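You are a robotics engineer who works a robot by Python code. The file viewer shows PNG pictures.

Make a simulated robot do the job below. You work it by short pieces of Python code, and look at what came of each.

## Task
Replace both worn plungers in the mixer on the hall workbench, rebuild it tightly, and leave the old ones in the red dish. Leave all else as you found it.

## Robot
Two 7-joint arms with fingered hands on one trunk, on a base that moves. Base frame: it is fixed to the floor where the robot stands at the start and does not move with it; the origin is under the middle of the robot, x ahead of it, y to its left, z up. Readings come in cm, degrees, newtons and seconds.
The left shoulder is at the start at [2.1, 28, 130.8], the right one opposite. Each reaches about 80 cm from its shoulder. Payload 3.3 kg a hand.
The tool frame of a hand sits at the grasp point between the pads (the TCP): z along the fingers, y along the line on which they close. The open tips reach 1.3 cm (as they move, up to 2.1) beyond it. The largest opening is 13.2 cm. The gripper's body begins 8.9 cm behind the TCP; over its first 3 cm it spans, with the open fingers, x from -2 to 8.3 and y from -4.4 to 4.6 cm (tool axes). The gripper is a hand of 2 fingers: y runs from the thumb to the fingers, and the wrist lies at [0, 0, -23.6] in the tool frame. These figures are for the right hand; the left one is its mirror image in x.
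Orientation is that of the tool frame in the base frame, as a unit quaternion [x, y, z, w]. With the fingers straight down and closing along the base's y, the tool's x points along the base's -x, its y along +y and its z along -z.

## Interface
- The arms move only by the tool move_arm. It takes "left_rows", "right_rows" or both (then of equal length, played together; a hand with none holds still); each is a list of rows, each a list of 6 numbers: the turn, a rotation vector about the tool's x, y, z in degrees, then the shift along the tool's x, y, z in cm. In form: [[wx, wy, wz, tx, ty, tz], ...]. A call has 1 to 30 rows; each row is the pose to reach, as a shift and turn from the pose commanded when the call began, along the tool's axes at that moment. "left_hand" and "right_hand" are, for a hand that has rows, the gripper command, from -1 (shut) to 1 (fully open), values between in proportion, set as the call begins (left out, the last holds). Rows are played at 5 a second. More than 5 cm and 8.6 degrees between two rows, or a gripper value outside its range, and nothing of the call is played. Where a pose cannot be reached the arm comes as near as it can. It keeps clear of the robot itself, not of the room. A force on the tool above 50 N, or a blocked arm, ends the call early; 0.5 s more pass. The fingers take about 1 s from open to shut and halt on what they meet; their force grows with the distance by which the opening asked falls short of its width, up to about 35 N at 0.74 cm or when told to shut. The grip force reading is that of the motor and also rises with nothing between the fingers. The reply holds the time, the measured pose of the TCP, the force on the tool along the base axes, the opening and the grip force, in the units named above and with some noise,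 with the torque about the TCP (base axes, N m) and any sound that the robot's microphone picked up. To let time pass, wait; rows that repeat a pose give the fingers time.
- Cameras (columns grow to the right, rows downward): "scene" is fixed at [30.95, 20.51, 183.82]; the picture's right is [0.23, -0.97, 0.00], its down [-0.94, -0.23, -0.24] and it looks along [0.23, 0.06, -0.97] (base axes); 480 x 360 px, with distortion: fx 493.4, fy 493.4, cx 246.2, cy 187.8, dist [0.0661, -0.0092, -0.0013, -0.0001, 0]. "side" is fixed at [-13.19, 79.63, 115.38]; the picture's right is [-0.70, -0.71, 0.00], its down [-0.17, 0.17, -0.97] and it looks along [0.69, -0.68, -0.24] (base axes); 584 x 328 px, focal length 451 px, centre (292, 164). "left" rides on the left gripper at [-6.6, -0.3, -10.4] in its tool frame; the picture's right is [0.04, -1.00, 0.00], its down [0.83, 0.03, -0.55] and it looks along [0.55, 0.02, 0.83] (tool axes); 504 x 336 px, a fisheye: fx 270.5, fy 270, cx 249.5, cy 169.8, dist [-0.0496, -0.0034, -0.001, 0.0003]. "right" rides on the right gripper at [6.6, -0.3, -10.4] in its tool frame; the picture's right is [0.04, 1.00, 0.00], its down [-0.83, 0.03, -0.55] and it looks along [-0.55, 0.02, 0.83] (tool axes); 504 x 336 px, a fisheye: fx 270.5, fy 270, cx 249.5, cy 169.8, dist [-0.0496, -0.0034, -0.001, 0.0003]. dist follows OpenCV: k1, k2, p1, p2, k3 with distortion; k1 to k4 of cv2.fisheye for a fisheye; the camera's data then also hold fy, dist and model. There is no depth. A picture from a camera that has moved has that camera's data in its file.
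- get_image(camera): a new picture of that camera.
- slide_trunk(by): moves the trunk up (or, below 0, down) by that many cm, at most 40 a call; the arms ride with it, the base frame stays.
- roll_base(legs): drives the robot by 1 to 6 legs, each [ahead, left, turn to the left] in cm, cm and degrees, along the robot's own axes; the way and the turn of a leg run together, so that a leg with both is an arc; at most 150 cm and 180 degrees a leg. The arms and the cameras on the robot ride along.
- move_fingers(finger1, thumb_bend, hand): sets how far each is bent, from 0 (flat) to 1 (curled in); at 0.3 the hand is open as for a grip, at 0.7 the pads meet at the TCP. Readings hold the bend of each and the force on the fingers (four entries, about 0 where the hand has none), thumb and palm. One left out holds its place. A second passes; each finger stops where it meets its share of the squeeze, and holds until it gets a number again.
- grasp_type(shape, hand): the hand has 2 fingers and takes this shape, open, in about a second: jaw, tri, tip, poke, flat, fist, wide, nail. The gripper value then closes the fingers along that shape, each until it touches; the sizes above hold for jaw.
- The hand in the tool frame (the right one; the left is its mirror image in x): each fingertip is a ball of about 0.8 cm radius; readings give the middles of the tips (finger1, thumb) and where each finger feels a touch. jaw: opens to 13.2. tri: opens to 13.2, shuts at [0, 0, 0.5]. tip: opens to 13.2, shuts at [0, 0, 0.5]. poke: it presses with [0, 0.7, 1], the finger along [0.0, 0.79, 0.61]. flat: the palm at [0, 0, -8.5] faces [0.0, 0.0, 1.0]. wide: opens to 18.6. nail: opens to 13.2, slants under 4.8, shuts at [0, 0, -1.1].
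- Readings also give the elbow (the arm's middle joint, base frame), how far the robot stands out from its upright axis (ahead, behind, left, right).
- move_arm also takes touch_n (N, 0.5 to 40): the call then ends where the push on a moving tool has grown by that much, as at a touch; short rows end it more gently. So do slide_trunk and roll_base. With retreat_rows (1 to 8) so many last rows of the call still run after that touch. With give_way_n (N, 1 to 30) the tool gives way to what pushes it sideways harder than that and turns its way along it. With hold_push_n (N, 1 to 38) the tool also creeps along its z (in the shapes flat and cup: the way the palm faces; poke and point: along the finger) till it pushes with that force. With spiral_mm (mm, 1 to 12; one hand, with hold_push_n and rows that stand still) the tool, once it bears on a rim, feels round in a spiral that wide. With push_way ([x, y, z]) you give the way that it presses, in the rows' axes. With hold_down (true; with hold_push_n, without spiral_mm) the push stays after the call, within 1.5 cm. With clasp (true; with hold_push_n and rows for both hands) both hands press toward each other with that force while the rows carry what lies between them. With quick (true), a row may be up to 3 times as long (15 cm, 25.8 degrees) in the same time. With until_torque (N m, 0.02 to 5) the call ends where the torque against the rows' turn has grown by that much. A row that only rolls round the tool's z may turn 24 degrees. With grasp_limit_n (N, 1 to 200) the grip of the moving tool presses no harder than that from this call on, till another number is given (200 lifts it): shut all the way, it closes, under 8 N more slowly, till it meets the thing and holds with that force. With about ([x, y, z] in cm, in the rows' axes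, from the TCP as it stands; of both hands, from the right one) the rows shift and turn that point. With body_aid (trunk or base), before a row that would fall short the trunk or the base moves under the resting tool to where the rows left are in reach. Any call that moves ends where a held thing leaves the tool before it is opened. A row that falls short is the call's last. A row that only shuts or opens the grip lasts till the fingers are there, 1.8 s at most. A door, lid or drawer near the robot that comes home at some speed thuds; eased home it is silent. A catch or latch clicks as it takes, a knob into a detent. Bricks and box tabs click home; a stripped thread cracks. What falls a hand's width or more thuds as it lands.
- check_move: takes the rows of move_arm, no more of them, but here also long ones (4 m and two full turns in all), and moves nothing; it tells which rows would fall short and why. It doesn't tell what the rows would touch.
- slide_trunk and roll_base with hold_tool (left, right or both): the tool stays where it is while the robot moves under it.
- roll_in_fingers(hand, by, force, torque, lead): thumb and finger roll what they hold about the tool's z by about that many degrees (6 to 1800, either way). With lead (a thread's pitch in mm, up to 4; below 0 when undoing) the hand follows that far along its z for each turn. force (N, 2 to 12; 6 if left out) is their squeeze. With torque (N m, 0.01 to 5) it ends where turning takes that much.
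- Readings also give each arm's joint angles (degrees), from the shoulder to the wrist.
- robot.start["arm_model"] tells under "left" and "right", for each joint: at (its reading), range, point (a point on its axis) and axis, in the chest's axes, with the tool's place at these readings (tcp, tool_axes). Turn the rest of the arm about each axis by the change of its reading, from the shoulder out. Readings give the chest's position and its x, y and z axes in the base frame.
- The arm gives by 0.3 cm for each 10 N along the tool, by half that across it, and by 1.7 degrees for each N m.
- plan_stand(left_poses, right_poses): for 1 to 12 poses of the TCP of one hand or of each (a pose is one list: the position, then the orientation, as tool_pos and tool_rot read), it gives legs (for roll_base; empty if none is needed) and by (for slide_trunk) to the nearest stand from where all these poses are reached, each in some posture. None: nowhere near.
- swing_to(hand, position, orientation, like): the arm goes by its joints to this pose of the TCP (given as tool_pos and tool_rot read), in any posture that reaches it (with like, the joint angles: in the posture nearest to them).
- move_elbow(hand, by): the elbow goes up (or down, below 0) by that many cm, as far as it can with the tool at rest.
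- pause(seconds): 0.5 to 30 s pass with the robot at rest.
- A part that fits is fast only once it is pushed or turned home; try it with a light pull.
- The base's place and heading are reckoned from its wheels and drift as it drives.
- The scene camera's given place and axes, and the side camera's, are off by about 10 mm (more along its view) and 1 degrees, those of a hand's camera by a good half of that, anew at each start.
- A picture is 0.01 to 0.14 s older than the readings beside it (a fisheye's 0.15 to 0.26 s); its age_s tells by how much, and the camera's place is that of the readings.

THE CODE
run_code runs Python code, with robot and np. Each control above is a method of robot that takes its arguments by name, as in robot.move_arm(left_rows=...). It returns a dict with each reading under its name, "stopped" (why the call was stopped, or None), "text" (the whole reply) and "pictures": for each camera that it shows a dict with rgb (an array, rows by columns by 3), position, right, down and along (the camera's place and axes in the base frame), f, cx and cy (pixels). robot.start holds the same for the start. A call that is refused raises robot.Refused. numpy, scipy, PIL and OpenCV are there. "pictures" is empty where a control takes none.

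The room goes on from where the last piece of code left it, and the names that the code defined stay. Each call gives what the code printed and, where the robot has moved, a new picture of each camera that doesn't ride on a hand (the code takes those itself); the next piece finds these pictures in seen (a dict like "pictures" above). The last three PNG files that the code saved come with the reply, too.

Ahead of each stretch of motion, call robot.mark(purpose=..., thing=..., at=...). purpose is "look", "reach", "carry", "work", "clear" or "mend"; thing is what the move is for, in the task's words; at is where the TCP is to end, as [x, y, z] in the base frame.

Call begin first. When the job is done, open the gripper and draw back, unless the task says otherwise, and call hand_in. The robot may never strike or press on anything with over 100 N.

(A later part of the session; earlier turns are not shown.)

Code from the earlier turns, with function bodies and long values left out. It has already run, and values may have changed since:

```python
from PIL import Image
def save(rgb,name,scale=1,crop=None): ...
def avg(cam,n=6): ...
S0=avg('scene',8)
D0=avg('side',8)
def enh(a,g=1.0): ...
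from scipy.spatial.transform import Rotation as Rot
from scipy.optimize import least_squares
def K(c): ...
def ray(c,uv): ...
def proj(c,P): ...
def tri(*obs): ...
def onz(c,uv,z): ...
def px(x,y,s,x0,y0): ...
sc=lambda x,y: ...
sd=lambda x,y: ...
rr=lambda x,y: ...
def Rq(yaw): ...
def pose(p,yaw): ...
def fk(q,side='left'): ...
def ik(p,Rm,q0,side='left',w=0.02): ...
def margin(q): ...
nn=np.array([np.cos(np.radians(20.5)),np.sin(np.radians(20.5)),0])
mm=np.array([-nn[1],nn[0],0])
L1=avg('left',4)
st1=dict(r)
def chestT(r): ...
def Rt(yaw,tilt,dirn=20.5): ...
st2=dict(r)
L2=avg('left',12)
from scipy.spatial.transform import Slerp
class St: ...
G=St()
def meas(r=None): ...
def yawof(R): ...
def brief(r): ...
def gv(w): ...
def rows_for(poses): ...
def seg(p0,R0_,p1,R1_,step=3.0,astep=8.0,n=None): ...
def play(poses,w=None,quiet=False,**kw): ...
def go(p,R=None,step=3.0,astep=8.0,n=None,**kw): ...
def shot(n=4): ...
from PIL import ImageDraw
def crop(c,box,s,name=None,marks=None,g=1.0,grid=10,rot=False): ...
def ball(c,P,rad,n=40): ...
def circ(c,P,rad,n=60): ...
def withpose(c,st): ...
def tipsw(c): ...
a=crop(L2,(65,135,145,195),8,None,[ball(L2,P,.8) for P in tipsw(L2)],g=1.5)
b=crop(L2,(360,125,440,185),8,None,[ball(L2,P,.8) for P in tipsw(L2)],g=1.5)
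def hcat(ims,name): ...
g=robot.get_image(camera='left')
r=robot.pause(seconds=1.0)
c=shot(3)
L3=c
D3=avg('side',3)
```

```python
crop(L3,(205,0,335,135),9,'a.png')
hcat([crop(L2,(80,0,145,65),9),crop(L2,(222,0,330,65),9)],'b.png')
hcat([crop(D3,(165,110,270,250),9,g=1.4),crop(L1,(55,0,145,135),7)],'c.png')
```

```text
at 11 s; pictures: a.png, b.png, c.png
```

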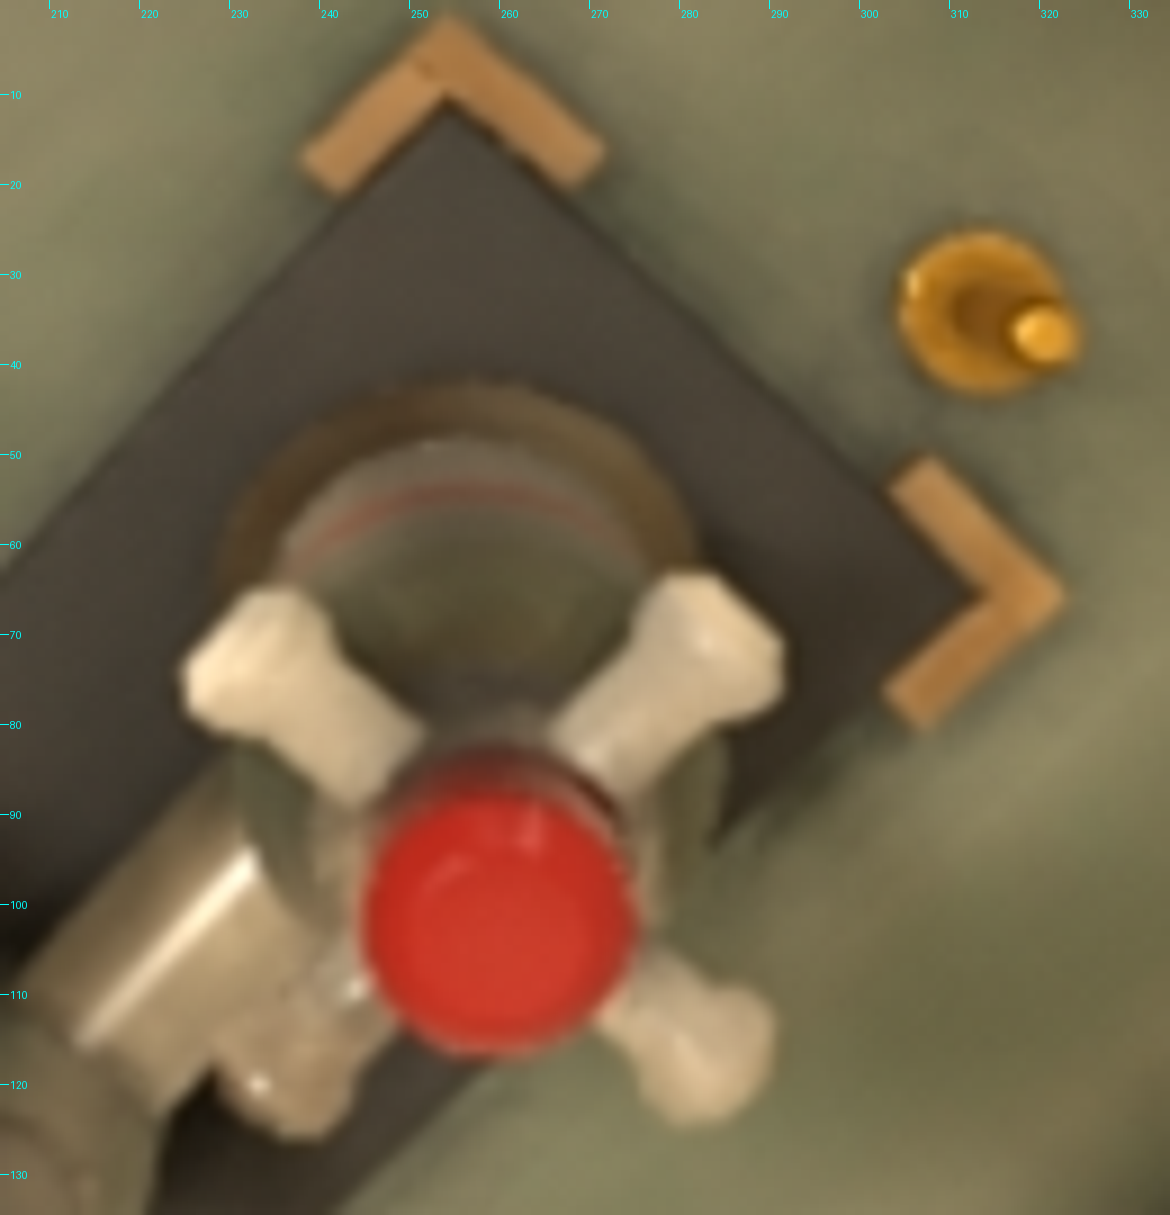

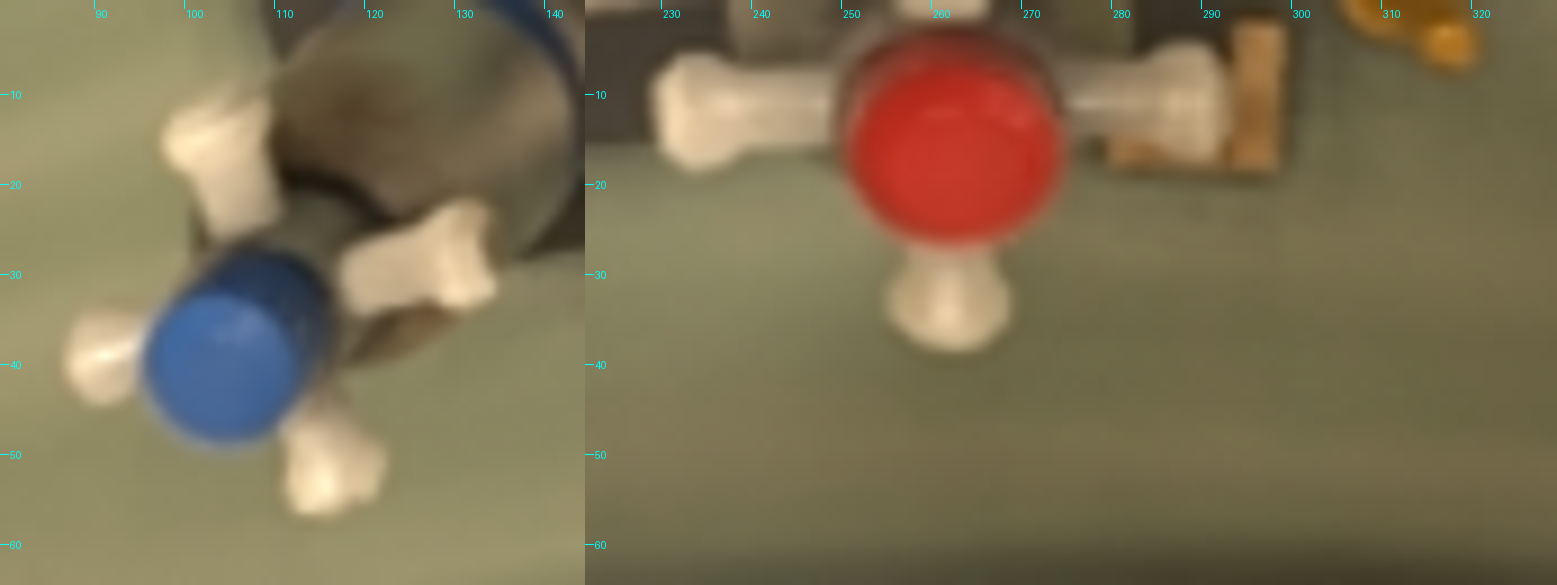

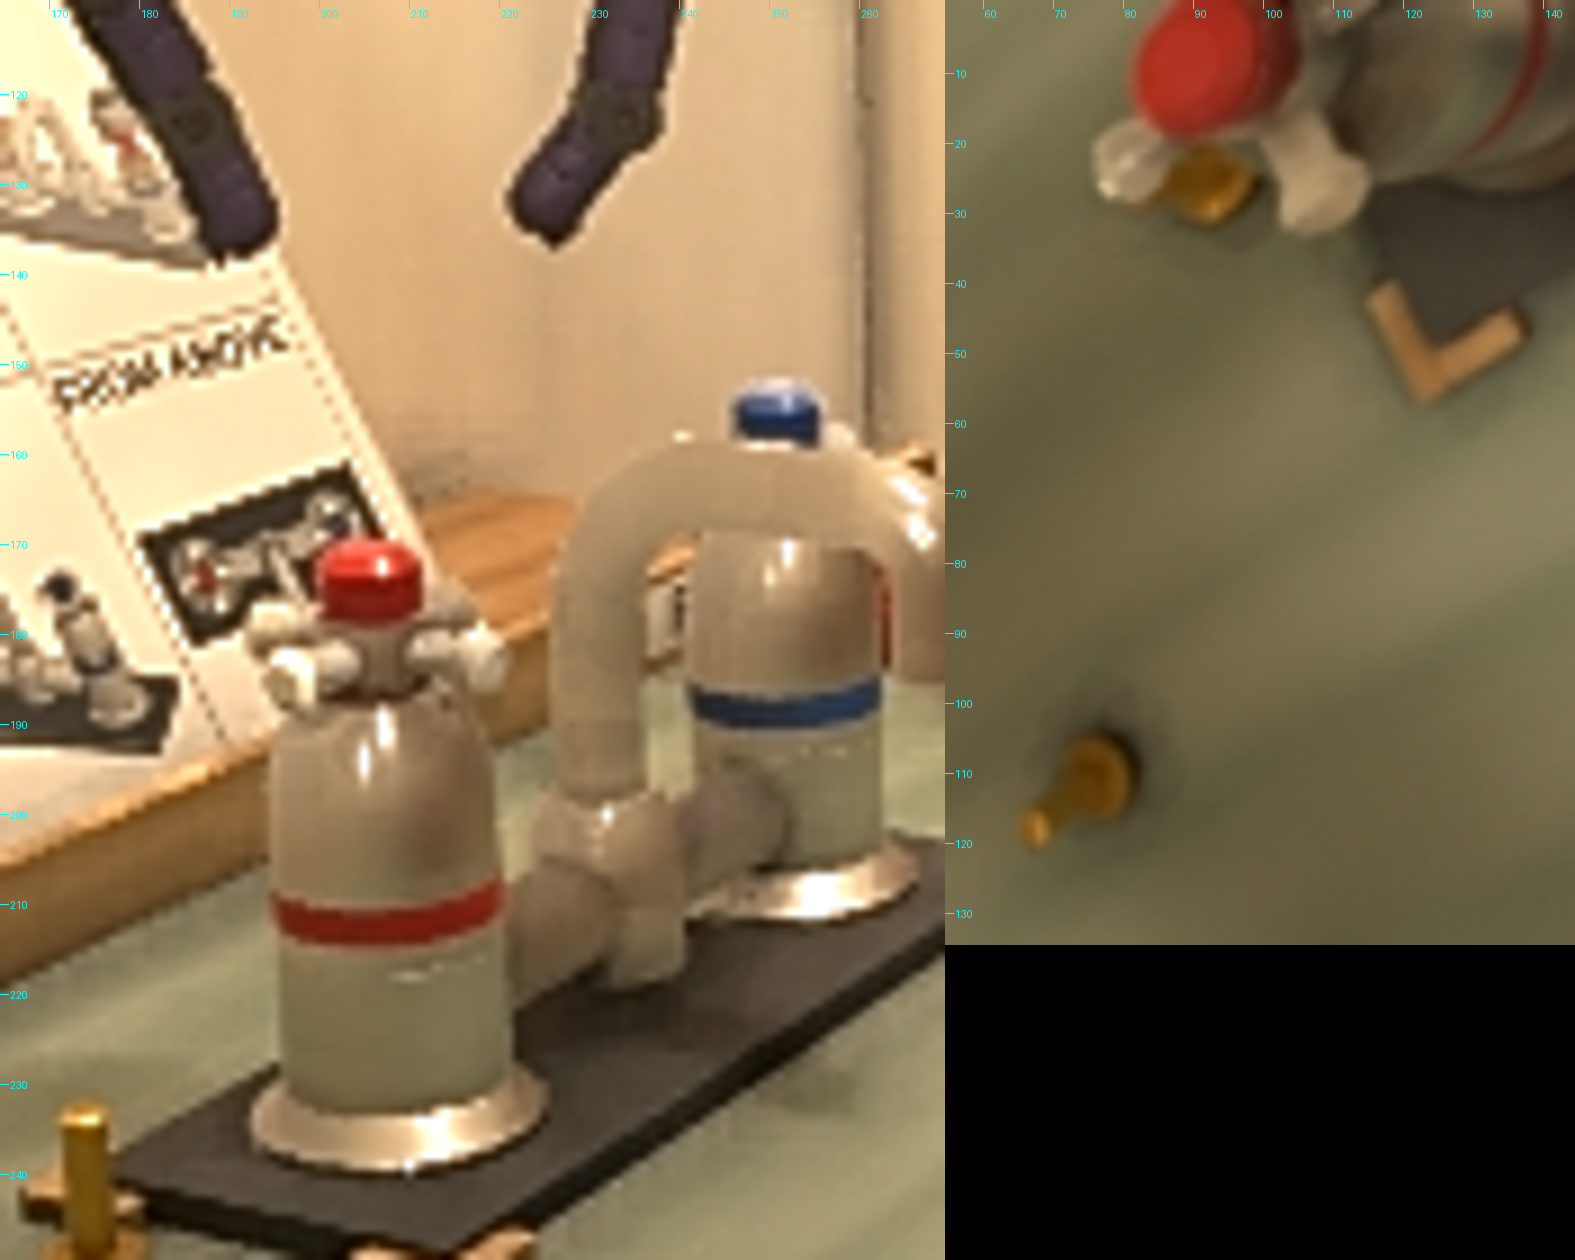

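```python
l3=lambda x,y:px(x,y,9,205,0); l2r=lambda x,y:px(x-585,y,9,222,0); l2b=lambda x,y:px(x,y,9,80,0)
l1=lambda x,y:px(x-945,y,7,55,0); d3=lambda x,y:px(x,y,9,165,110); x3=lambda x,y:px(x,y,3,0,0); x25=lambda x,y:px(x,y,2.5,0,0)
OBS=[]  # name, camkind, cam, uv, sigma
def ob(n,k,c,uv,s=0.7): OBS.append((n,k,c,np.array(uv,float),s))
for n,uv in dict(rtop=(497,938),r_n0=(258,665),r_m1=(708,648),r_m0=(285,1070),r_n1=(706,1055),FL=(447,14),BL=(1069,597),p1top=(1043,335),p1disc=(982,313)).items(): ob(n,'L',L3,l3(*uv))
for n,uv in dict(rtop=(953,165),r_m0=(697,112),r_m1=(1188,100),r_n1=(948,300),BL=(1279,170),p1top=(1449,45)).items(): ob(n,'L',L2,l2r(*uv),1)
for n,uv in dict(btop=(220,378),b_n0=(212,135),b_m1=(462,255),b_n1=(335,472),b_m0=(103,358)).items(): ob(n,'L',L2,l2b(*uv),1)
for n,uv in dict(rtop=(1193,62),r_m1=(1130,162),r_n0=(1322,188),FL=(1424,404),p2top=(1037,828),p2disc=(1096,778)).items(): ob(n,'L',L1,l1(*uv),1.2)
for n,uv in dict(rtop=(371,553),r_m1=(292,680),r_n0=(481,657),r_n1=(270,625),btop=(777,393),p1top=(85,1115)).items(): ob(n,'D',D0,d3(*uv),.5)
for n,uv in dict(FL=(597,825),BL=(262,750),p1disc=(317,797),p2top=(349,955),p2disc=(357,1078),FR=(1092,497)).items(): ob(n,'D',D0,sd(*uv),.7)
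for n,uv in dict(rtop=(320,261),btop=(899,188),r_m1=(237,287),r_m0=(420,262),r_n1=(319,187),r_n0=(337,360),b_m1=(808,214),b_m0=(987,193),b_n1=(884,118),b_n0=(909,290),FL=(203,566),BL=(172,218),FR=(1093,450),p1top=(108,315),p1disc=(122,337)).items(): ob(n,'S',S0,sc(*uv),.5)
ob('p2disc','S',S0,x3(332,705),.7)
ob('railR','S',S0,x3(1235,273));ob('railR','L',L2,x3(80,347),1.5);ob('railR','L',L3,x3(450,886),2)
ob('railL','S',S0,x3(78,414));ob('railL','L',L2,x3(1322,268),1.5)
ob('b_n1','L',L3,x3(506,669),1.5)
FIX=[]  # known world point, kind, cam, uv, sigma
t3=tipsw(L3)
FIX+=[(t3[0],'L',L3,(181,162.8),1.5),(t3[1],'L',L3,(311.5,156.5),1.5),(t3[1],'D',D0,d3(237,218),.6),(t3[0],'D',D0,d3(548,203),.6)]
t2=tipsw(L2)
FIX+=[(t2[0],'L',L2,(103.5,168),2.5),(t2[1],'L',L2,(394,154),2.5)]
print(proj(D0,t3),d3(237,218),d3(548,203))
def corr(c,x):
    Rc=np.array([c['right'],c['down'],c['along']]).T
    d=dict(c);d['position']=np.array(c['position'])+Rc@x[:3]
    R2=Rc@Rot.from_rotvec(np.radians(x[3:6])).as_matrix()
    d['right'],d['down'],d['along']=R2.T
    return d
CAL={k:np.zeros(6) for k in 'LSD'};PT={}
def bundle(verbose=True):
    global CAL,PT
    names=sorted(set(o[0] for o in OBS));names=[n for n in names if sum(o[0]==n for o in OBS)>1]
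    obs=[o for o in OBS if o[0] in names]
    x0=np.r_[CAL['L'],CAL['S'],CAL['D'],np.concatenate([tri(*[(corr(o[2],CAL[o[1]]),o[3]) for o in obs if o[0]==n])[0] for n in names])]
    def un(x): return dict(L=x[:6],S=x[6:12],D=x[12:18]),{n:x[18+3*i:21+3*i] for i,n in enumerate(names)}
    def f(x):
        C,Pp=un(x);res=[];cache={}
        def cc(k,c):
            if id(c) not in cache: cache[id(c)]=corr(c,C[k])
            return cache[id(c)]
        for n,k,c,uv,s in obs: res+=list((proj(cc(k,c),Pp[n])[0]-uv)/s)
        for P,k,c,uv,s in FIX: res+=list((proj(cc(k,c),P)[0]-uv)/s)
        res+=list(C['L']/[.4,.4,.5,.5,.5,.5])+list(C['S']/[1.2,1.2,1.8,1,1,1])+list(C['D']/[1.2,1.2,1.8,1,1,1])
        for a,b in EQZ:
            if a in Pp and b in Pp: res.append((Pp[a][2]-Pp[b][2])/.04)
        return np.array(res)
    s=least_squares(f,x0,loss='soft_l1',f_scale=1.5);CAL,PT=un(s.x)
    cov=np.linalg.inv(s.jac.T@s.jac);sg=np.sqrt(np.diag(cov))
    if verbose:
        print({k:v.round(2) for k,v in CAL.items()},sg[:6].round(2),'rms',np.sqrt(np.mean(s.fun**2)).round(2))
        for i,n in enumerate(names): print(n,PT[n].round(2),sg[18+3*i:21+3*i].round(2))
        for i,o in enumerate(obs+FIX):
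            if np.abs(s.fun[2*i:2*i+2]).max()>2: print('res',o[0],o[1],o[3],s.fun[2*i:2*i+2].round(1))
EQZ=[('rtop','btop'),('FL','BL'),('FL','FR'),('p1top','p2top'),('p1disc','p2disc')]+[('r_m1',k) for k in ('r_m0','r_n0','r_n1','b_m0','b_m1','b_n0','b_n1')]
bundle()
```

```text
[[219.57239885 137.51117093]
 [183.9855419  139.2334475 ]] (190.88888888888889, 133.77777777777777) (225.44444444444446, 132.11111111111111)
{'L': array([ 0.13, -0.13,  0.5 , -0.09, -0.08,  0.54]), 'S': array([ 0.02,  0.22,  0.45, -0.15, -0.14,  0.56]), 'D': array([ 0.42,  0.6 , -1.29, -0.31, -0.94,  0.11])} [0.08 0.07 0.1  0.22 0.23 0.16] rms 0.45
BL [55.45 44.6  81.85] [0.1  0.1  0.22]
FL [45.45 40.92 81.84] [0.08 0.07 0.22]
FR [54.73 15.78 81.84] [0.16 0.17 0.22]
b_m0 [58.68 20.49 92.44] [0.13 0.12 0.12]
b_m1 [56.96 25.21 92.43] [0.11 0.1  0.12]
b_n0 [55.5  21.98 92.44] [0.11 0.11 0.12]
b_n1 [60.1  23.71 92.44] [0.12 0.1  0.12]
btop [57.72 22.88 94.28] [0.11 0.1  0.12]
p1disc [51.56 45.07 81.97] [0.09 0.1  0.23]
p1top [51.58 45.05 84.74] [0.08 0.09 0.2 ]
p2disc [38.83 51.45 81.97] [0.15 0.15 0.23]
p2top [38.89 51.38 84.73] [0.19 0.17 0.2 ]
r_m0 [53.25 35.17 92.43] [0.06 0.05 0.12]
r_m1 [51.47 39.94 92.43] [0.05 0.05 0.12]
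r_n0 [50.01 36.67 92.43] [0.05 0.05 0.12]
r_n1 [54.73 38.42 92.44] [0.06 0.06 0.12]
railL [54.31 73.61 84.47] [0.28 0.58 0.76]
railR [83.06 -3.49 83.96] [0.55 0.42 0.61]
rtop [52.34 37.52 94.28] [0.05 0.05 0.11]
at 11 s; pictures: none, as the robot has not moved
```

```python
RED=np.array([52.36,37.55]);BLUE=np.array([57.79,22.86])
def cL(c): return corr(c,CAL['L'])
def cD(c): return corr(c,CAL['D'])
def cS(c): return corr(c,CAL['S'])
def settle(n=2): return [(G.p,G.R)]*n
def goto(p,R=None,step=3.0,astep=8.0,n=None,hold=2,via=None,**kw):
    if R is None: R=G.R
    elif not isinstance(R,Rot): R=Rq(R)
    ps=[];p0,R0_=G.p,G.R
    for (vp,vR,vs) in (via or []):
        vR=R0_ if vR is None else (vR if isinstance(vR,Rot) else Rq(vR))
        ps+=seg(p0,R0_,vp,vR,vs,astep);p0,R0_=np.array(vp,float),vR
    ps+=seg(p0,R0_,p,R,step,astep,n)
    return play(ps+[ps[-1]]*hold,**kw)
robot.mark(purpose='reach',thing='red index cap of the mixer',at=[*RED,94.15])
r=goto([*RED,94.15],155.5,via=[([*RED,97],None,2)],step=1.0)
L4=shot(3);D4=avg('side',3)
c=cL(L4);d=cD(D4)
hcat([crop(c,(165,95,335,215),6,None,[circ(c,[*RED,94.05],1.0),(circ(c,[*RED,93.1],1.0),(255,255,0))]+[ball(c,P,.8) for P in tipsw(L4)],g=1.2)],'a.png')
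crop(d,(175,150,240,215),12,'b.png',[circ(d,[*RED,94.05],1.0),(circ(d,[*RED,93.1],1.0),(255,255,0))]+[ball(d,P,.8) for P in tipsw(L4)],g=1.4)
```

```text
t 12.5 p [52.36 37.5  94.25] yaw 155.7 zax [-0.002  0.002] F [-0.1, 0.3, 0.1] M [-0.01, -0.02, 0.03] w 4.52 gf 0.0 ff [0.0, 0.1, 0.1, 0.0, 0.0, 0.0] stop: None []
   >> left joints allow a turn about the tool's z of: [170.0, -190.0]
at 13 s; pictures: scene, side, a.png, b.png
```

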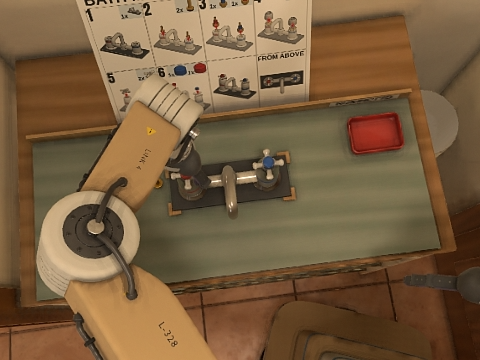

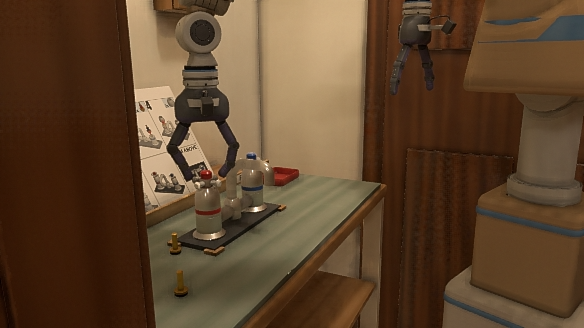

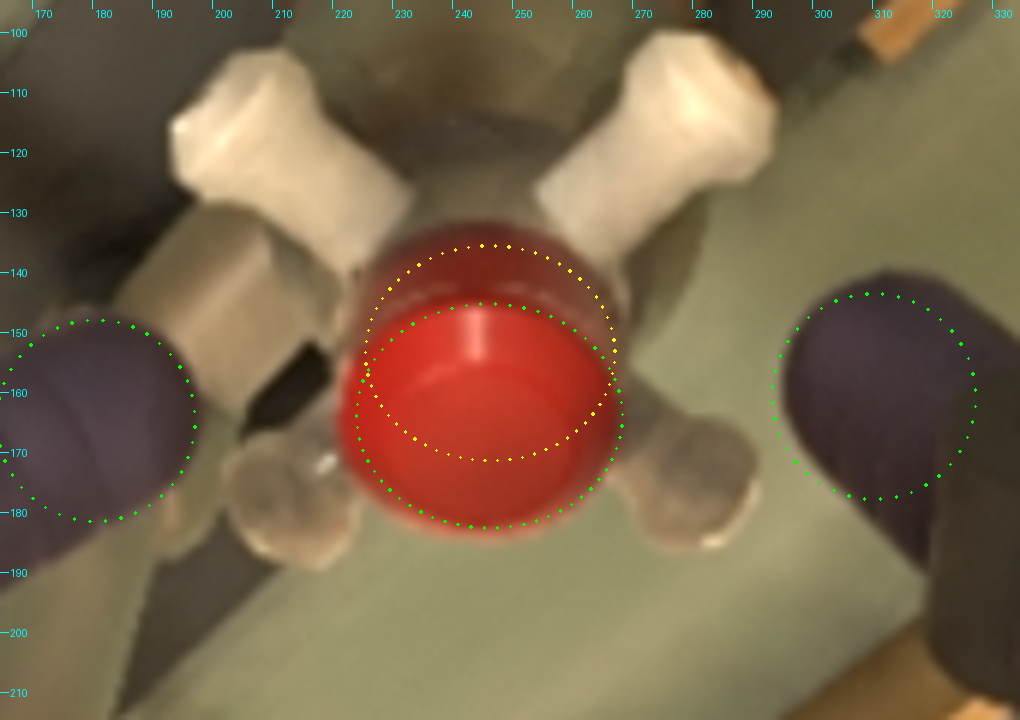

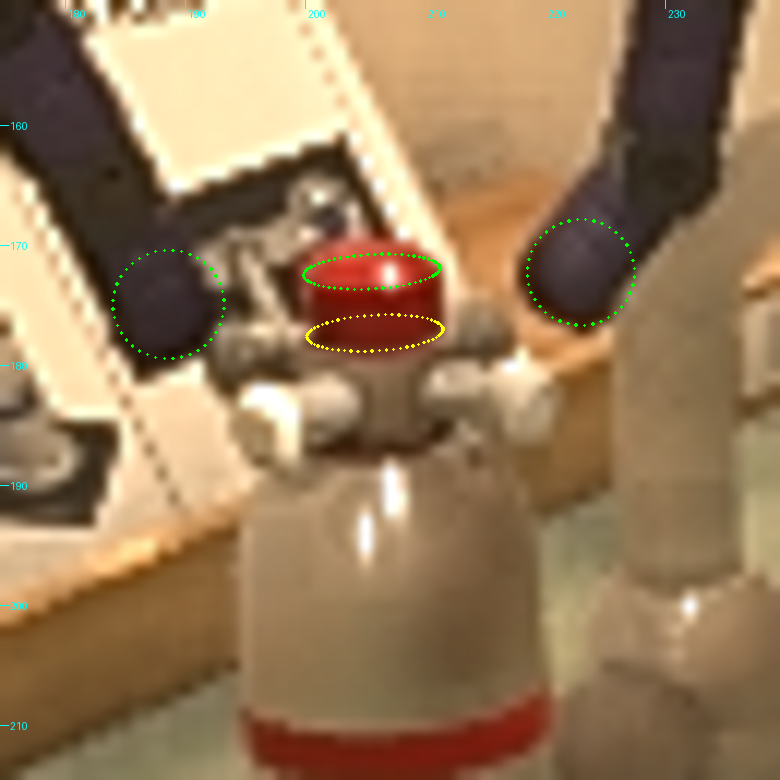

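```python
G.p=np.array([52.34,37.50,94.07])+0 if False else G.p
r=play([(np.array([52.34,37.51,94.08]),G.R)]*5,w=0,grasp_limit_n=18)
print(r['left_fingertips'])
robot.mark(purpose='work',thing='red index cap of the mixer',at=[*RED,95.6])
r=goto(G.p+[0,0,1.5],step=0.15,touch_n=8)
print(r['left_fingertips'],r.get('left_mean force'))
def view(zs=(),ctr=None,rad=1.04,lbox=(165,85,335,215),dbox=(170,150,245,250),n=3,name='a.png'):
    c0=shot(n);d0=avg('side',n);c=cL(c0);d=cD(d0)
    mk=lambda cam:[circ(cam,[*ctr,z],rad) for z in zs] if ctr is not None else []
    s=max(1,int(900/(lbox[2]-lbox[0])));s2=max(1,int(800/(dbox[3]-dbox[1])))
    hcat([crop(c,lbox,s,None,mk(c),g=1.2),crop(d,dbox,s2,None,mk(d),g=1.4)],name)
    return c0,d0
L5,D5=view((92.95,94.0),RED)
```

```text
t 15.4 p [52.52 37.51 94.15] yaw 155.7 zax [-0.002  0.002] F [-0.5, 0.4, 0.7] M [-0.06, -0.03, 0.01] w 1.79 gf 9.5 ff [8.2, 0.0, 0.1, 0.0, 7.6, 0.1] stop: None []
   >> left joints allow a turn about the tool's z of: [170.0, -190.0]
[[0.01, 1.64, 0.47], [0.08, -1.58, 0.4]]
t 18.0 p [52.42 37.45 95.54] yaw 155.7 zax [-0.002  0.002] F [-0.9, -1.2, -0.7] M [0.01, 0.02, 0.03] w 1.61 gf 8.2 ff [7.2, 0.0, 0.0, 0.0, 7.1, 0.1] stop: None [('heard', 'pop')]
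   >> left joints allow a turn about the tool's z of: [170.0, -180.0]
   >> heard: pop
[[0.01, 1.64, 0.47], [-0.01, -1.51, 0.4]] [-0.15, -0.04, 0.04]
at 18 s; pictures: scene, side, a.png
```

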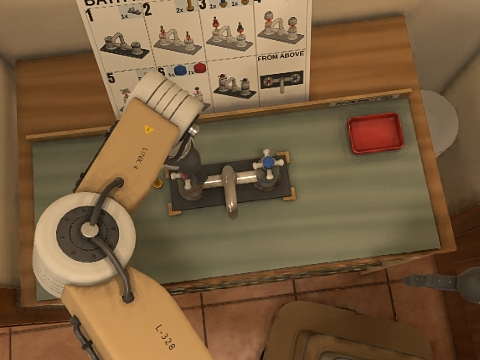

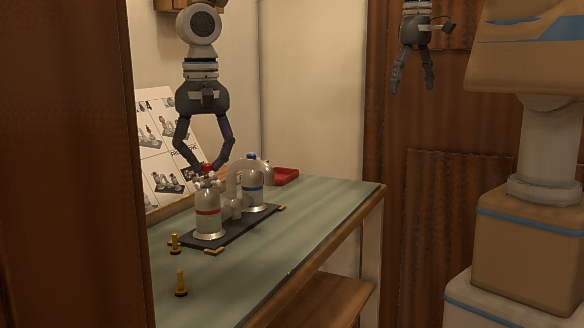

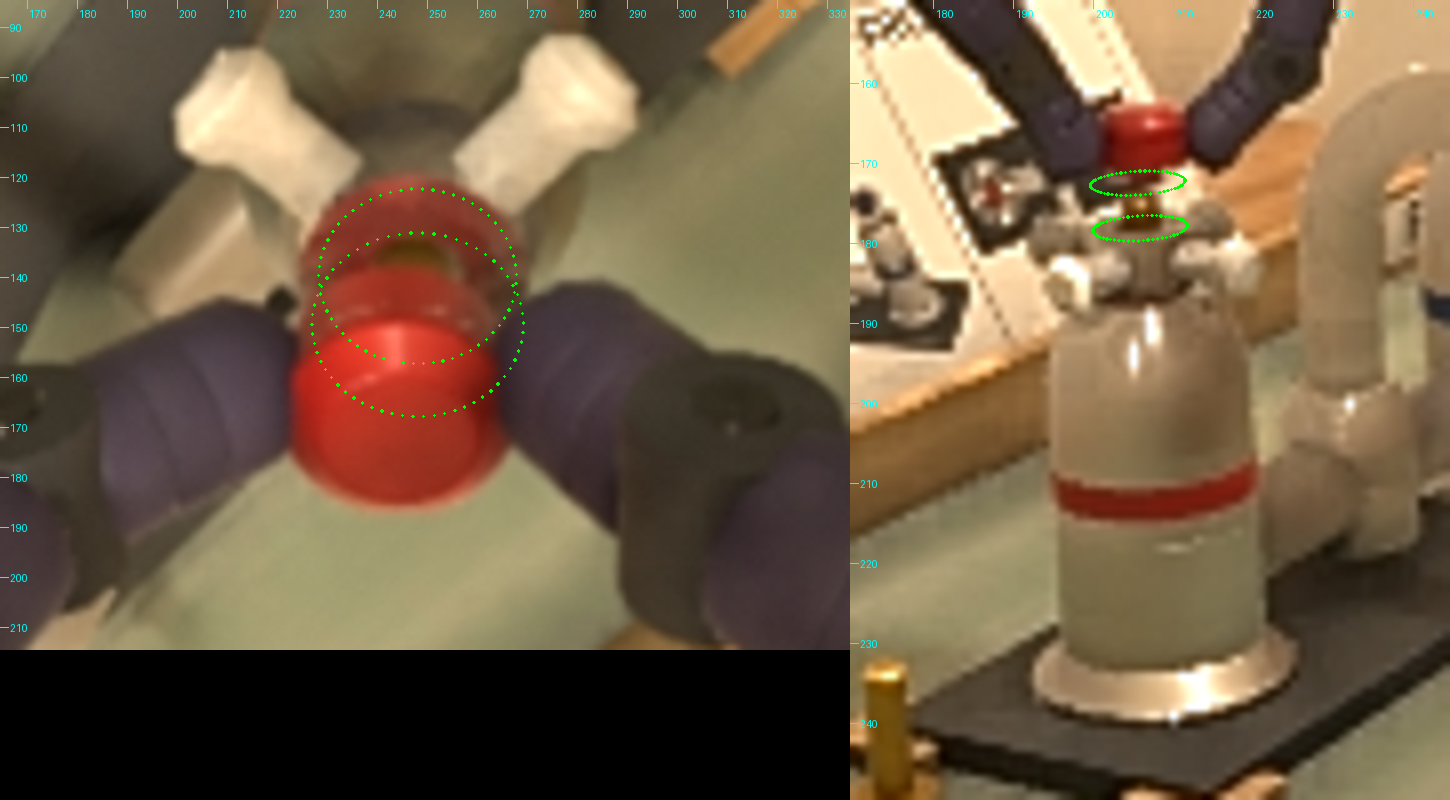

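```python
def B(n,m): return (n*nn+m*mm)[:2]
SL=dict(rcap=B(46.8,26),rhan=B(47,18),rshr=B(53,27.5),rhead=B(52.8,19.8),bcap=B(46.8,6),bhan=B(47,-2),bshr=B(53.5,-8),bhead=B(52.8,-0.5))
print({k:v.round(1) for k,v in SL.items()})
def smooth(pts,Rs=None,step=2.6,astep=8.0,ease=True,rad=2.0):
    """rounded path through pts (first is current pose); orientation slerped between the given ones"""
    pts=[np.array(p,float) for p in pts];N=len(pts)
    Rs=Rs or [G.R]*N
    Rs=[R if isinstance(R,Rot) else Rq(R) for R in Rs]
    D=[];U=[]
    for i in range(N-1):
        a,b=pts[i],pts[i+1];L=np.linalg.norm(b-a)
        r0=min(rad,L/2,np.linalg.norm(a-pts[i-1])/2) if i>0 else 0
        r1=min(rad,L/2,np.linalg.norm(pts[i+2]-b)/2) if i<N-2 else 0
        for t in np.linspace(r0/L,1-r1/L,30): D.append(a+(b-a)*t);U.append(i+t)
        if i<N-2:
            c=pts[i+2];L2_=np.linalg.norm(c-b);s=b-(b-a)/L*r1;e=b+(c-b)/L2_*r1
            for t in np.linspace(0,1,14)[1:-1]:
                D.append((1-t)**2*s+2*t*(1-t)*b+t*t*e);U.append(i+1-r1/L+t*(r1/L+r1/L2_))
    D=np.array(D);U=np.clip(np.array(U),0,N-1);sl=Slerp(np.arange(N),Rot.concatenate(Rs));RR=sl(U)
    ds=np.maximum(np.linalg.norm(np.diff(D,axis=0),axis=1)/step,np.degrees((RR[:-1].inv()*RR[1:]).magnitude())/astep)
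    S=np.r_[0,np.cumsum(ds+1e-9)];T=S[-1]
    ss=[];x=0;k=0
    while x<T-1e-6:
        rem=T-x;v=min(1,0.5+0.5*k,max(0.3,rem*0.55)) if ease else 1
        x=min(T,x+v);ss.append(x);k+=1
    out=[]
    for s in ss:
        p=np.array([np.interp(s,S,D[:,j]) for j in range(3)]);out.append((p,sl(float(np.interp(s,S,U)))))
    return out
def path(pts,yaws=None,hold=1,step=3.0,rad=2.0,**kw):
    Rs=None if yaws is None else [G.R]+list(yaws)
    ps=smooth([G.p]+list(pts),Rs,step=step,rad=rad);ps=ps+[ps[-1]]*hold
    while len(ps)>30:
        r=play(ps[:28],quiet=True,**kw);ps=ps[28:];kw.pop('w',None)
        if r['stopped']: brief(r);return r
    return play(ps,**kw)
s=SL['rcap']
robot.mark(purpose='carry',thing='red index cap of the mixer',at=[*s,82.5])
r=path([[*RED,98],[*(s*.8+RED*.2),96],[*s,90],[*s,83.6]])
r=goto([*s,81.9],step=0.2,hold=0,touch_n=2)
L6,D6=view(dbox=(185,230,300,328))
```

```text
{'rcap': array([34.7, 40.7]), 'rhan': array([37.7, 33.3]), 'rshr': array([40. , 44.3]), 'rhead': array([42.5, 37. ]), 'bcap': array([41.7, 22. ]), 'bhan': array([44.7, 14.6]), 'bshr': array([52.9, 11.2]), 'bhead': array([49.6, 18. ])}
t 21.8 p [34.89 40.78 83.52] yaw 155.7 zax [-0.002  0.002] F [0.2, -0.5, 0.0] M [0.01, 0.01, 0.01] w 1.55 gf 8.3 ff [6.8, 0.0, 0.0, 0.0, 6.6, 0.0] stop: None []
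   >> left joints allow a turn about the tool's z of: [160.0, -180.0]
t 23.6 p [34.71 40.73 82.63] yaw 155.7 zax [-0.003  0.003] F [-0.4, 0.2, 0.3] M [-0.02, 0.01, 0.04] w 1.55 gf 10.8 ff [9.2, 0.1, 0.0, 0.1, 8.9, 0.0] stop: stopped in row 7 (left hand): the force on the tool changed by as much as was asked; the commanded pose now lies on the row's line, as far along as the tool got []
   >> left joints allow a turn about the tool's z of: [160.0, -180.0]
   >> stopped in row 7 (left hand): the force on the tool changed by as much as was asked; the commanded pose now lies on the row's line, as far along as the tool got
at 24 s; pictures: scene, side, a.png
```

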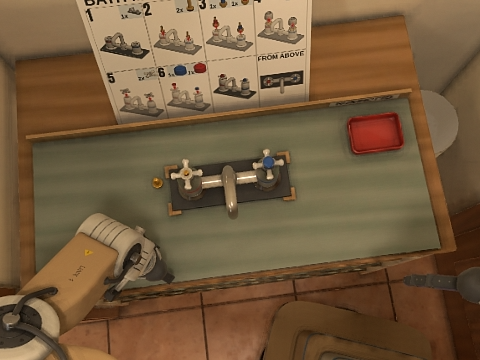

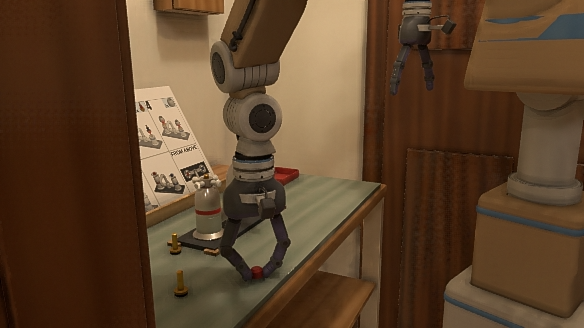

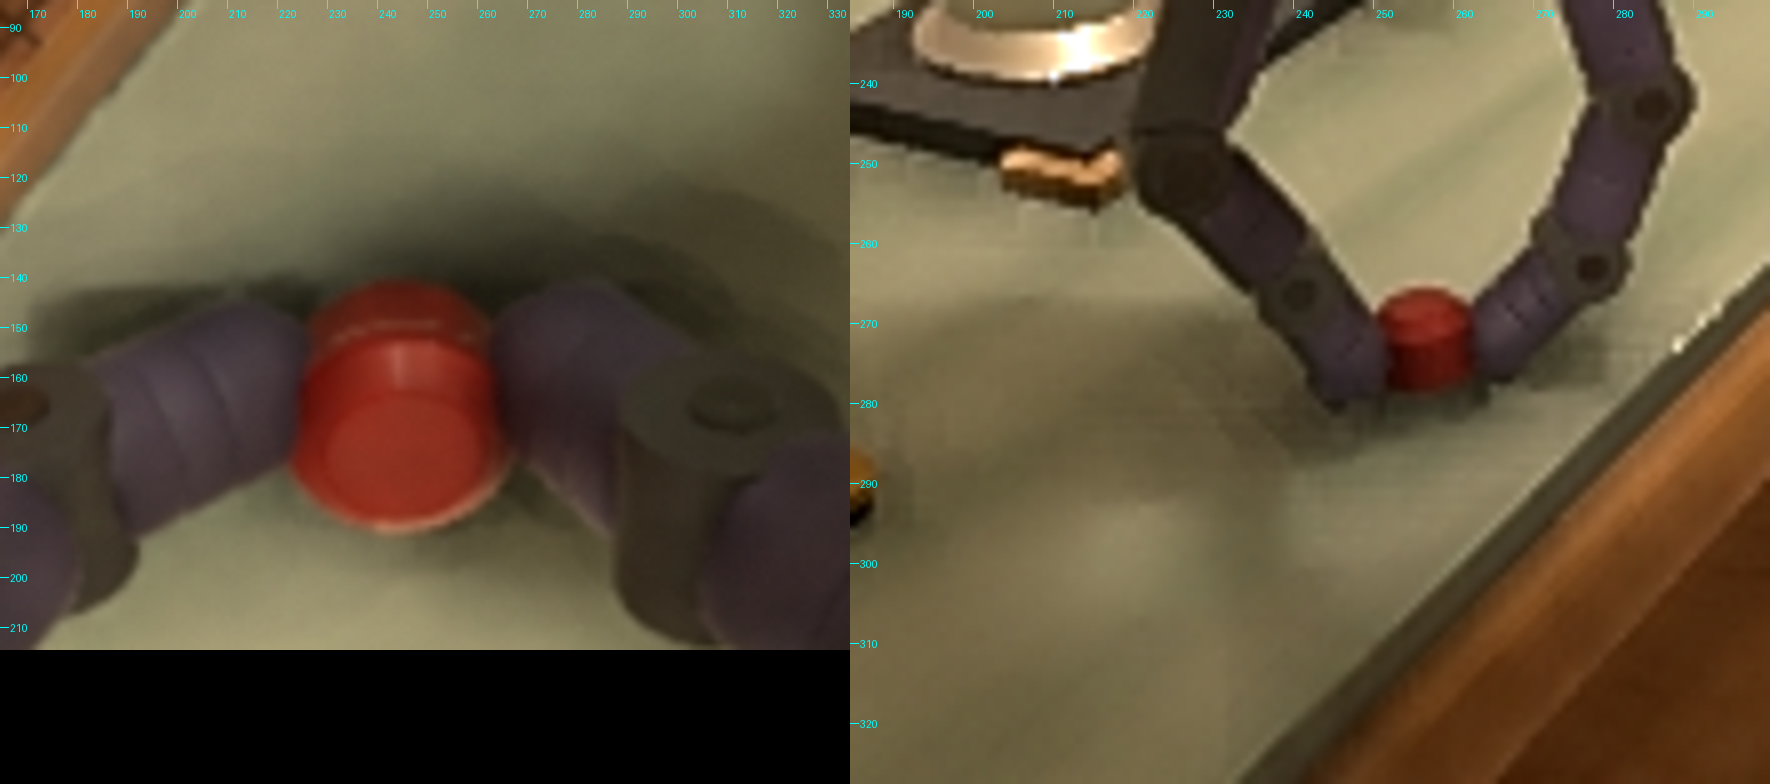

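```python
ZT=81.3
robot.mark(purpose='clear',thing='red index cap of the mixer',at=[*SL['rcap'],84.5])
r=play([(G.p+[0,0,.08],G.R)]*4,w=3.6)
L7=shot(3)
robot.mark(purpose='reach',thing='cross handle of the red tap',at=[*RED,93.05])
s=SL['rcap']
r=path([[*s,89],[*(s*.6+RED*.4),97.5],[*RED,98],[*RED,96]],w=4.2,hold=2)
L8,D8=view((92.95,),RED,1.1)
c=cL(L7);crop(c,(165,85,335,215),5,'b.png',[circ(c,[*s,ZT+z],1.02) for z in (0,1.05)],g=1.4)
```

```text
t 25.4 p [34.85 40.74 82.76] yaw 155.7 zax [-0.002  0.002] F [-0.3, 0.0, 0.5] M [0.04, 0.0, -0.03] w 3.65 gf 0.2 ff [0.1, 0.1, 0.0, 0.0, 0.0, 0.0] stop: None []
   >> left joints allow a turn about the tool's z of: [160.0, -180.0]
t 28.7 p [52.25 37.74 96.14] yaw 155.7 zax [-0.002  0.002] F [0.4, 0.4, -0.8] M [0.0, -0.03, 0.01] w 4.21 gf 0.1 ff [0.0, 0.0, 0.0, 0.0, 0.1, 0.0] stop: None []
   >> left joints allow a turn about the tool's z of: [170.0, -180.0]
at 29 s; pictures: scene, side, a.png, b.png
```

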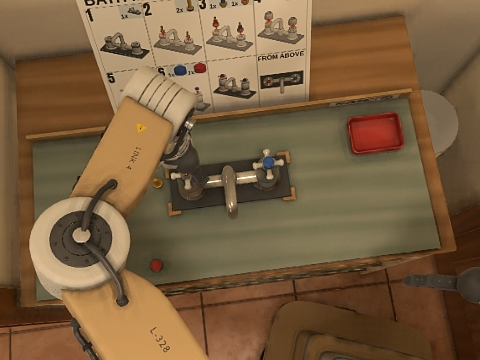

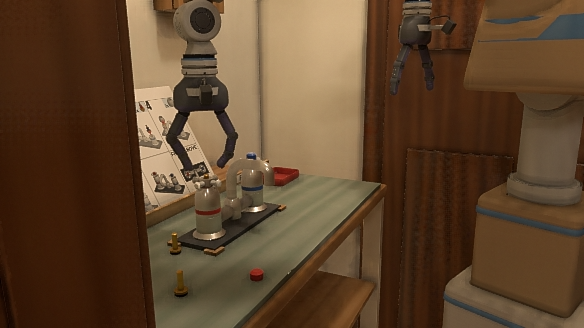

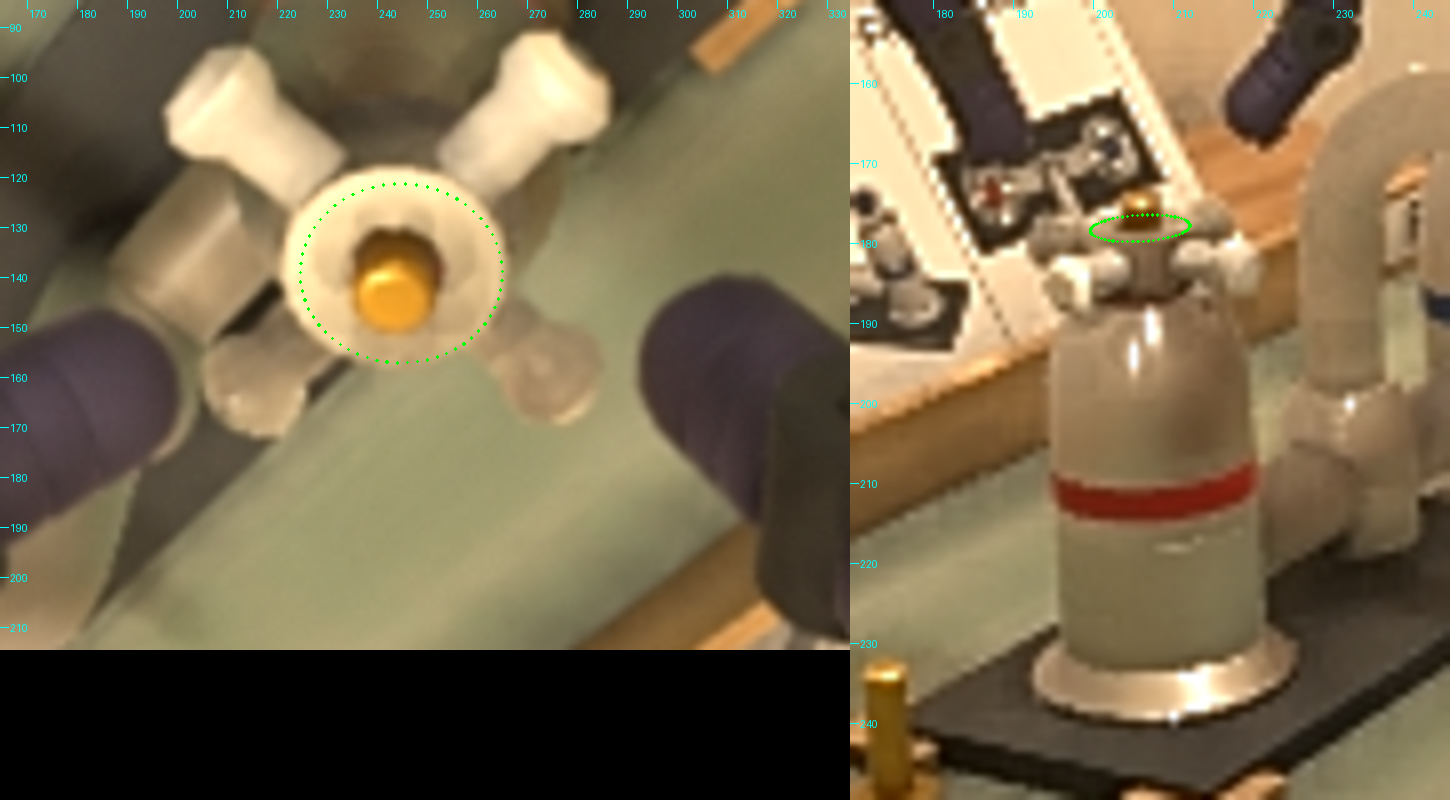

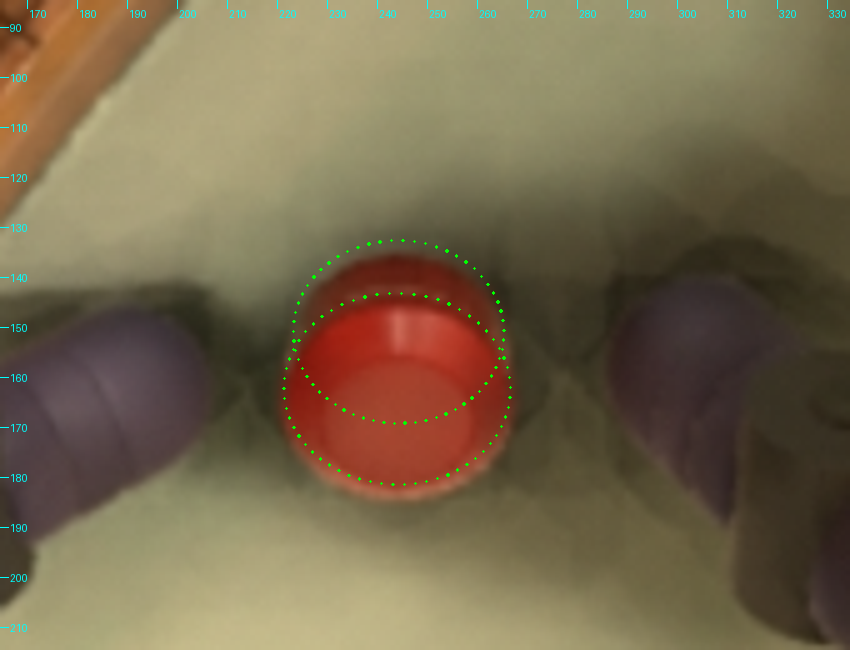

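```python
r=goto([52.33,37.53,93.03],step=1.0,hold=3)
L9=shot(3)
r=play(settle(5),w=0,grasp_limit_n=14)
robot.mark(purpose='work',thing='cross handle of the red tap',at=[*RED,95.6])
r=goto(G.p+[0,0,2.6],step=0.2,touch_n=8)
print(r['left_fingertips'],r.get('left_mean force'))
L10,D10=view((92.95,),RED,1.2)
c=cL(L9);crop(c,(165,85,335,215),6,'b.png',[circ(c,[*RED,92.95],1.2),circ(c,[*RED,93.7],.4)],g=1.1)
```

```text
t 30.0 p [52.12 37.58 92.96] yaw 155.7 zax [-0.002  0.002] F [0.0, 0.8, -0.3] M [-0.01, -0.01, 0.01] w 4.21 gf 0.2 ff [0.0, 0.0, 0.0, 0.0, 0.0, 0.1] stop: None []
   >> left joints allow a turn about the tool's z of: [170.0, -190.0]
t 32.2 p [52.13 37.58 92.97] yaw 155.7 zax [-0.002  0.002] F [1.3, 0.8, -0.3] M [0.02, 0.01, -0.01] w 1.91 gf 6.8 ff [6.0, 0.0, 0.0, 0.0, 6.2, 0.0] stop: None []
   >> left joints allow a turn about the tool's z of: [170.0, -190.0]
t 35.4 p [52.32 37.57 95.71] yaw 155.7 zax [-0.002  0.002] F [0.4, -0.3, -0.4] M [0.04, -0.02, -0.02] w 1.99 gf 6.2 ff [6.9, 0.1, 0.0, 0.1, 6.8, 0.1] stop: None []
   >> left joints allow a turn about the tool's z of: [170.0, -180.0]
[[0.0, 1.69, 0.47], [0.07, -1.79, 0.48]] [-0.11, -0.17, -1.16]
at 35 s; pictures: scene, side, a.png, b.png
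```

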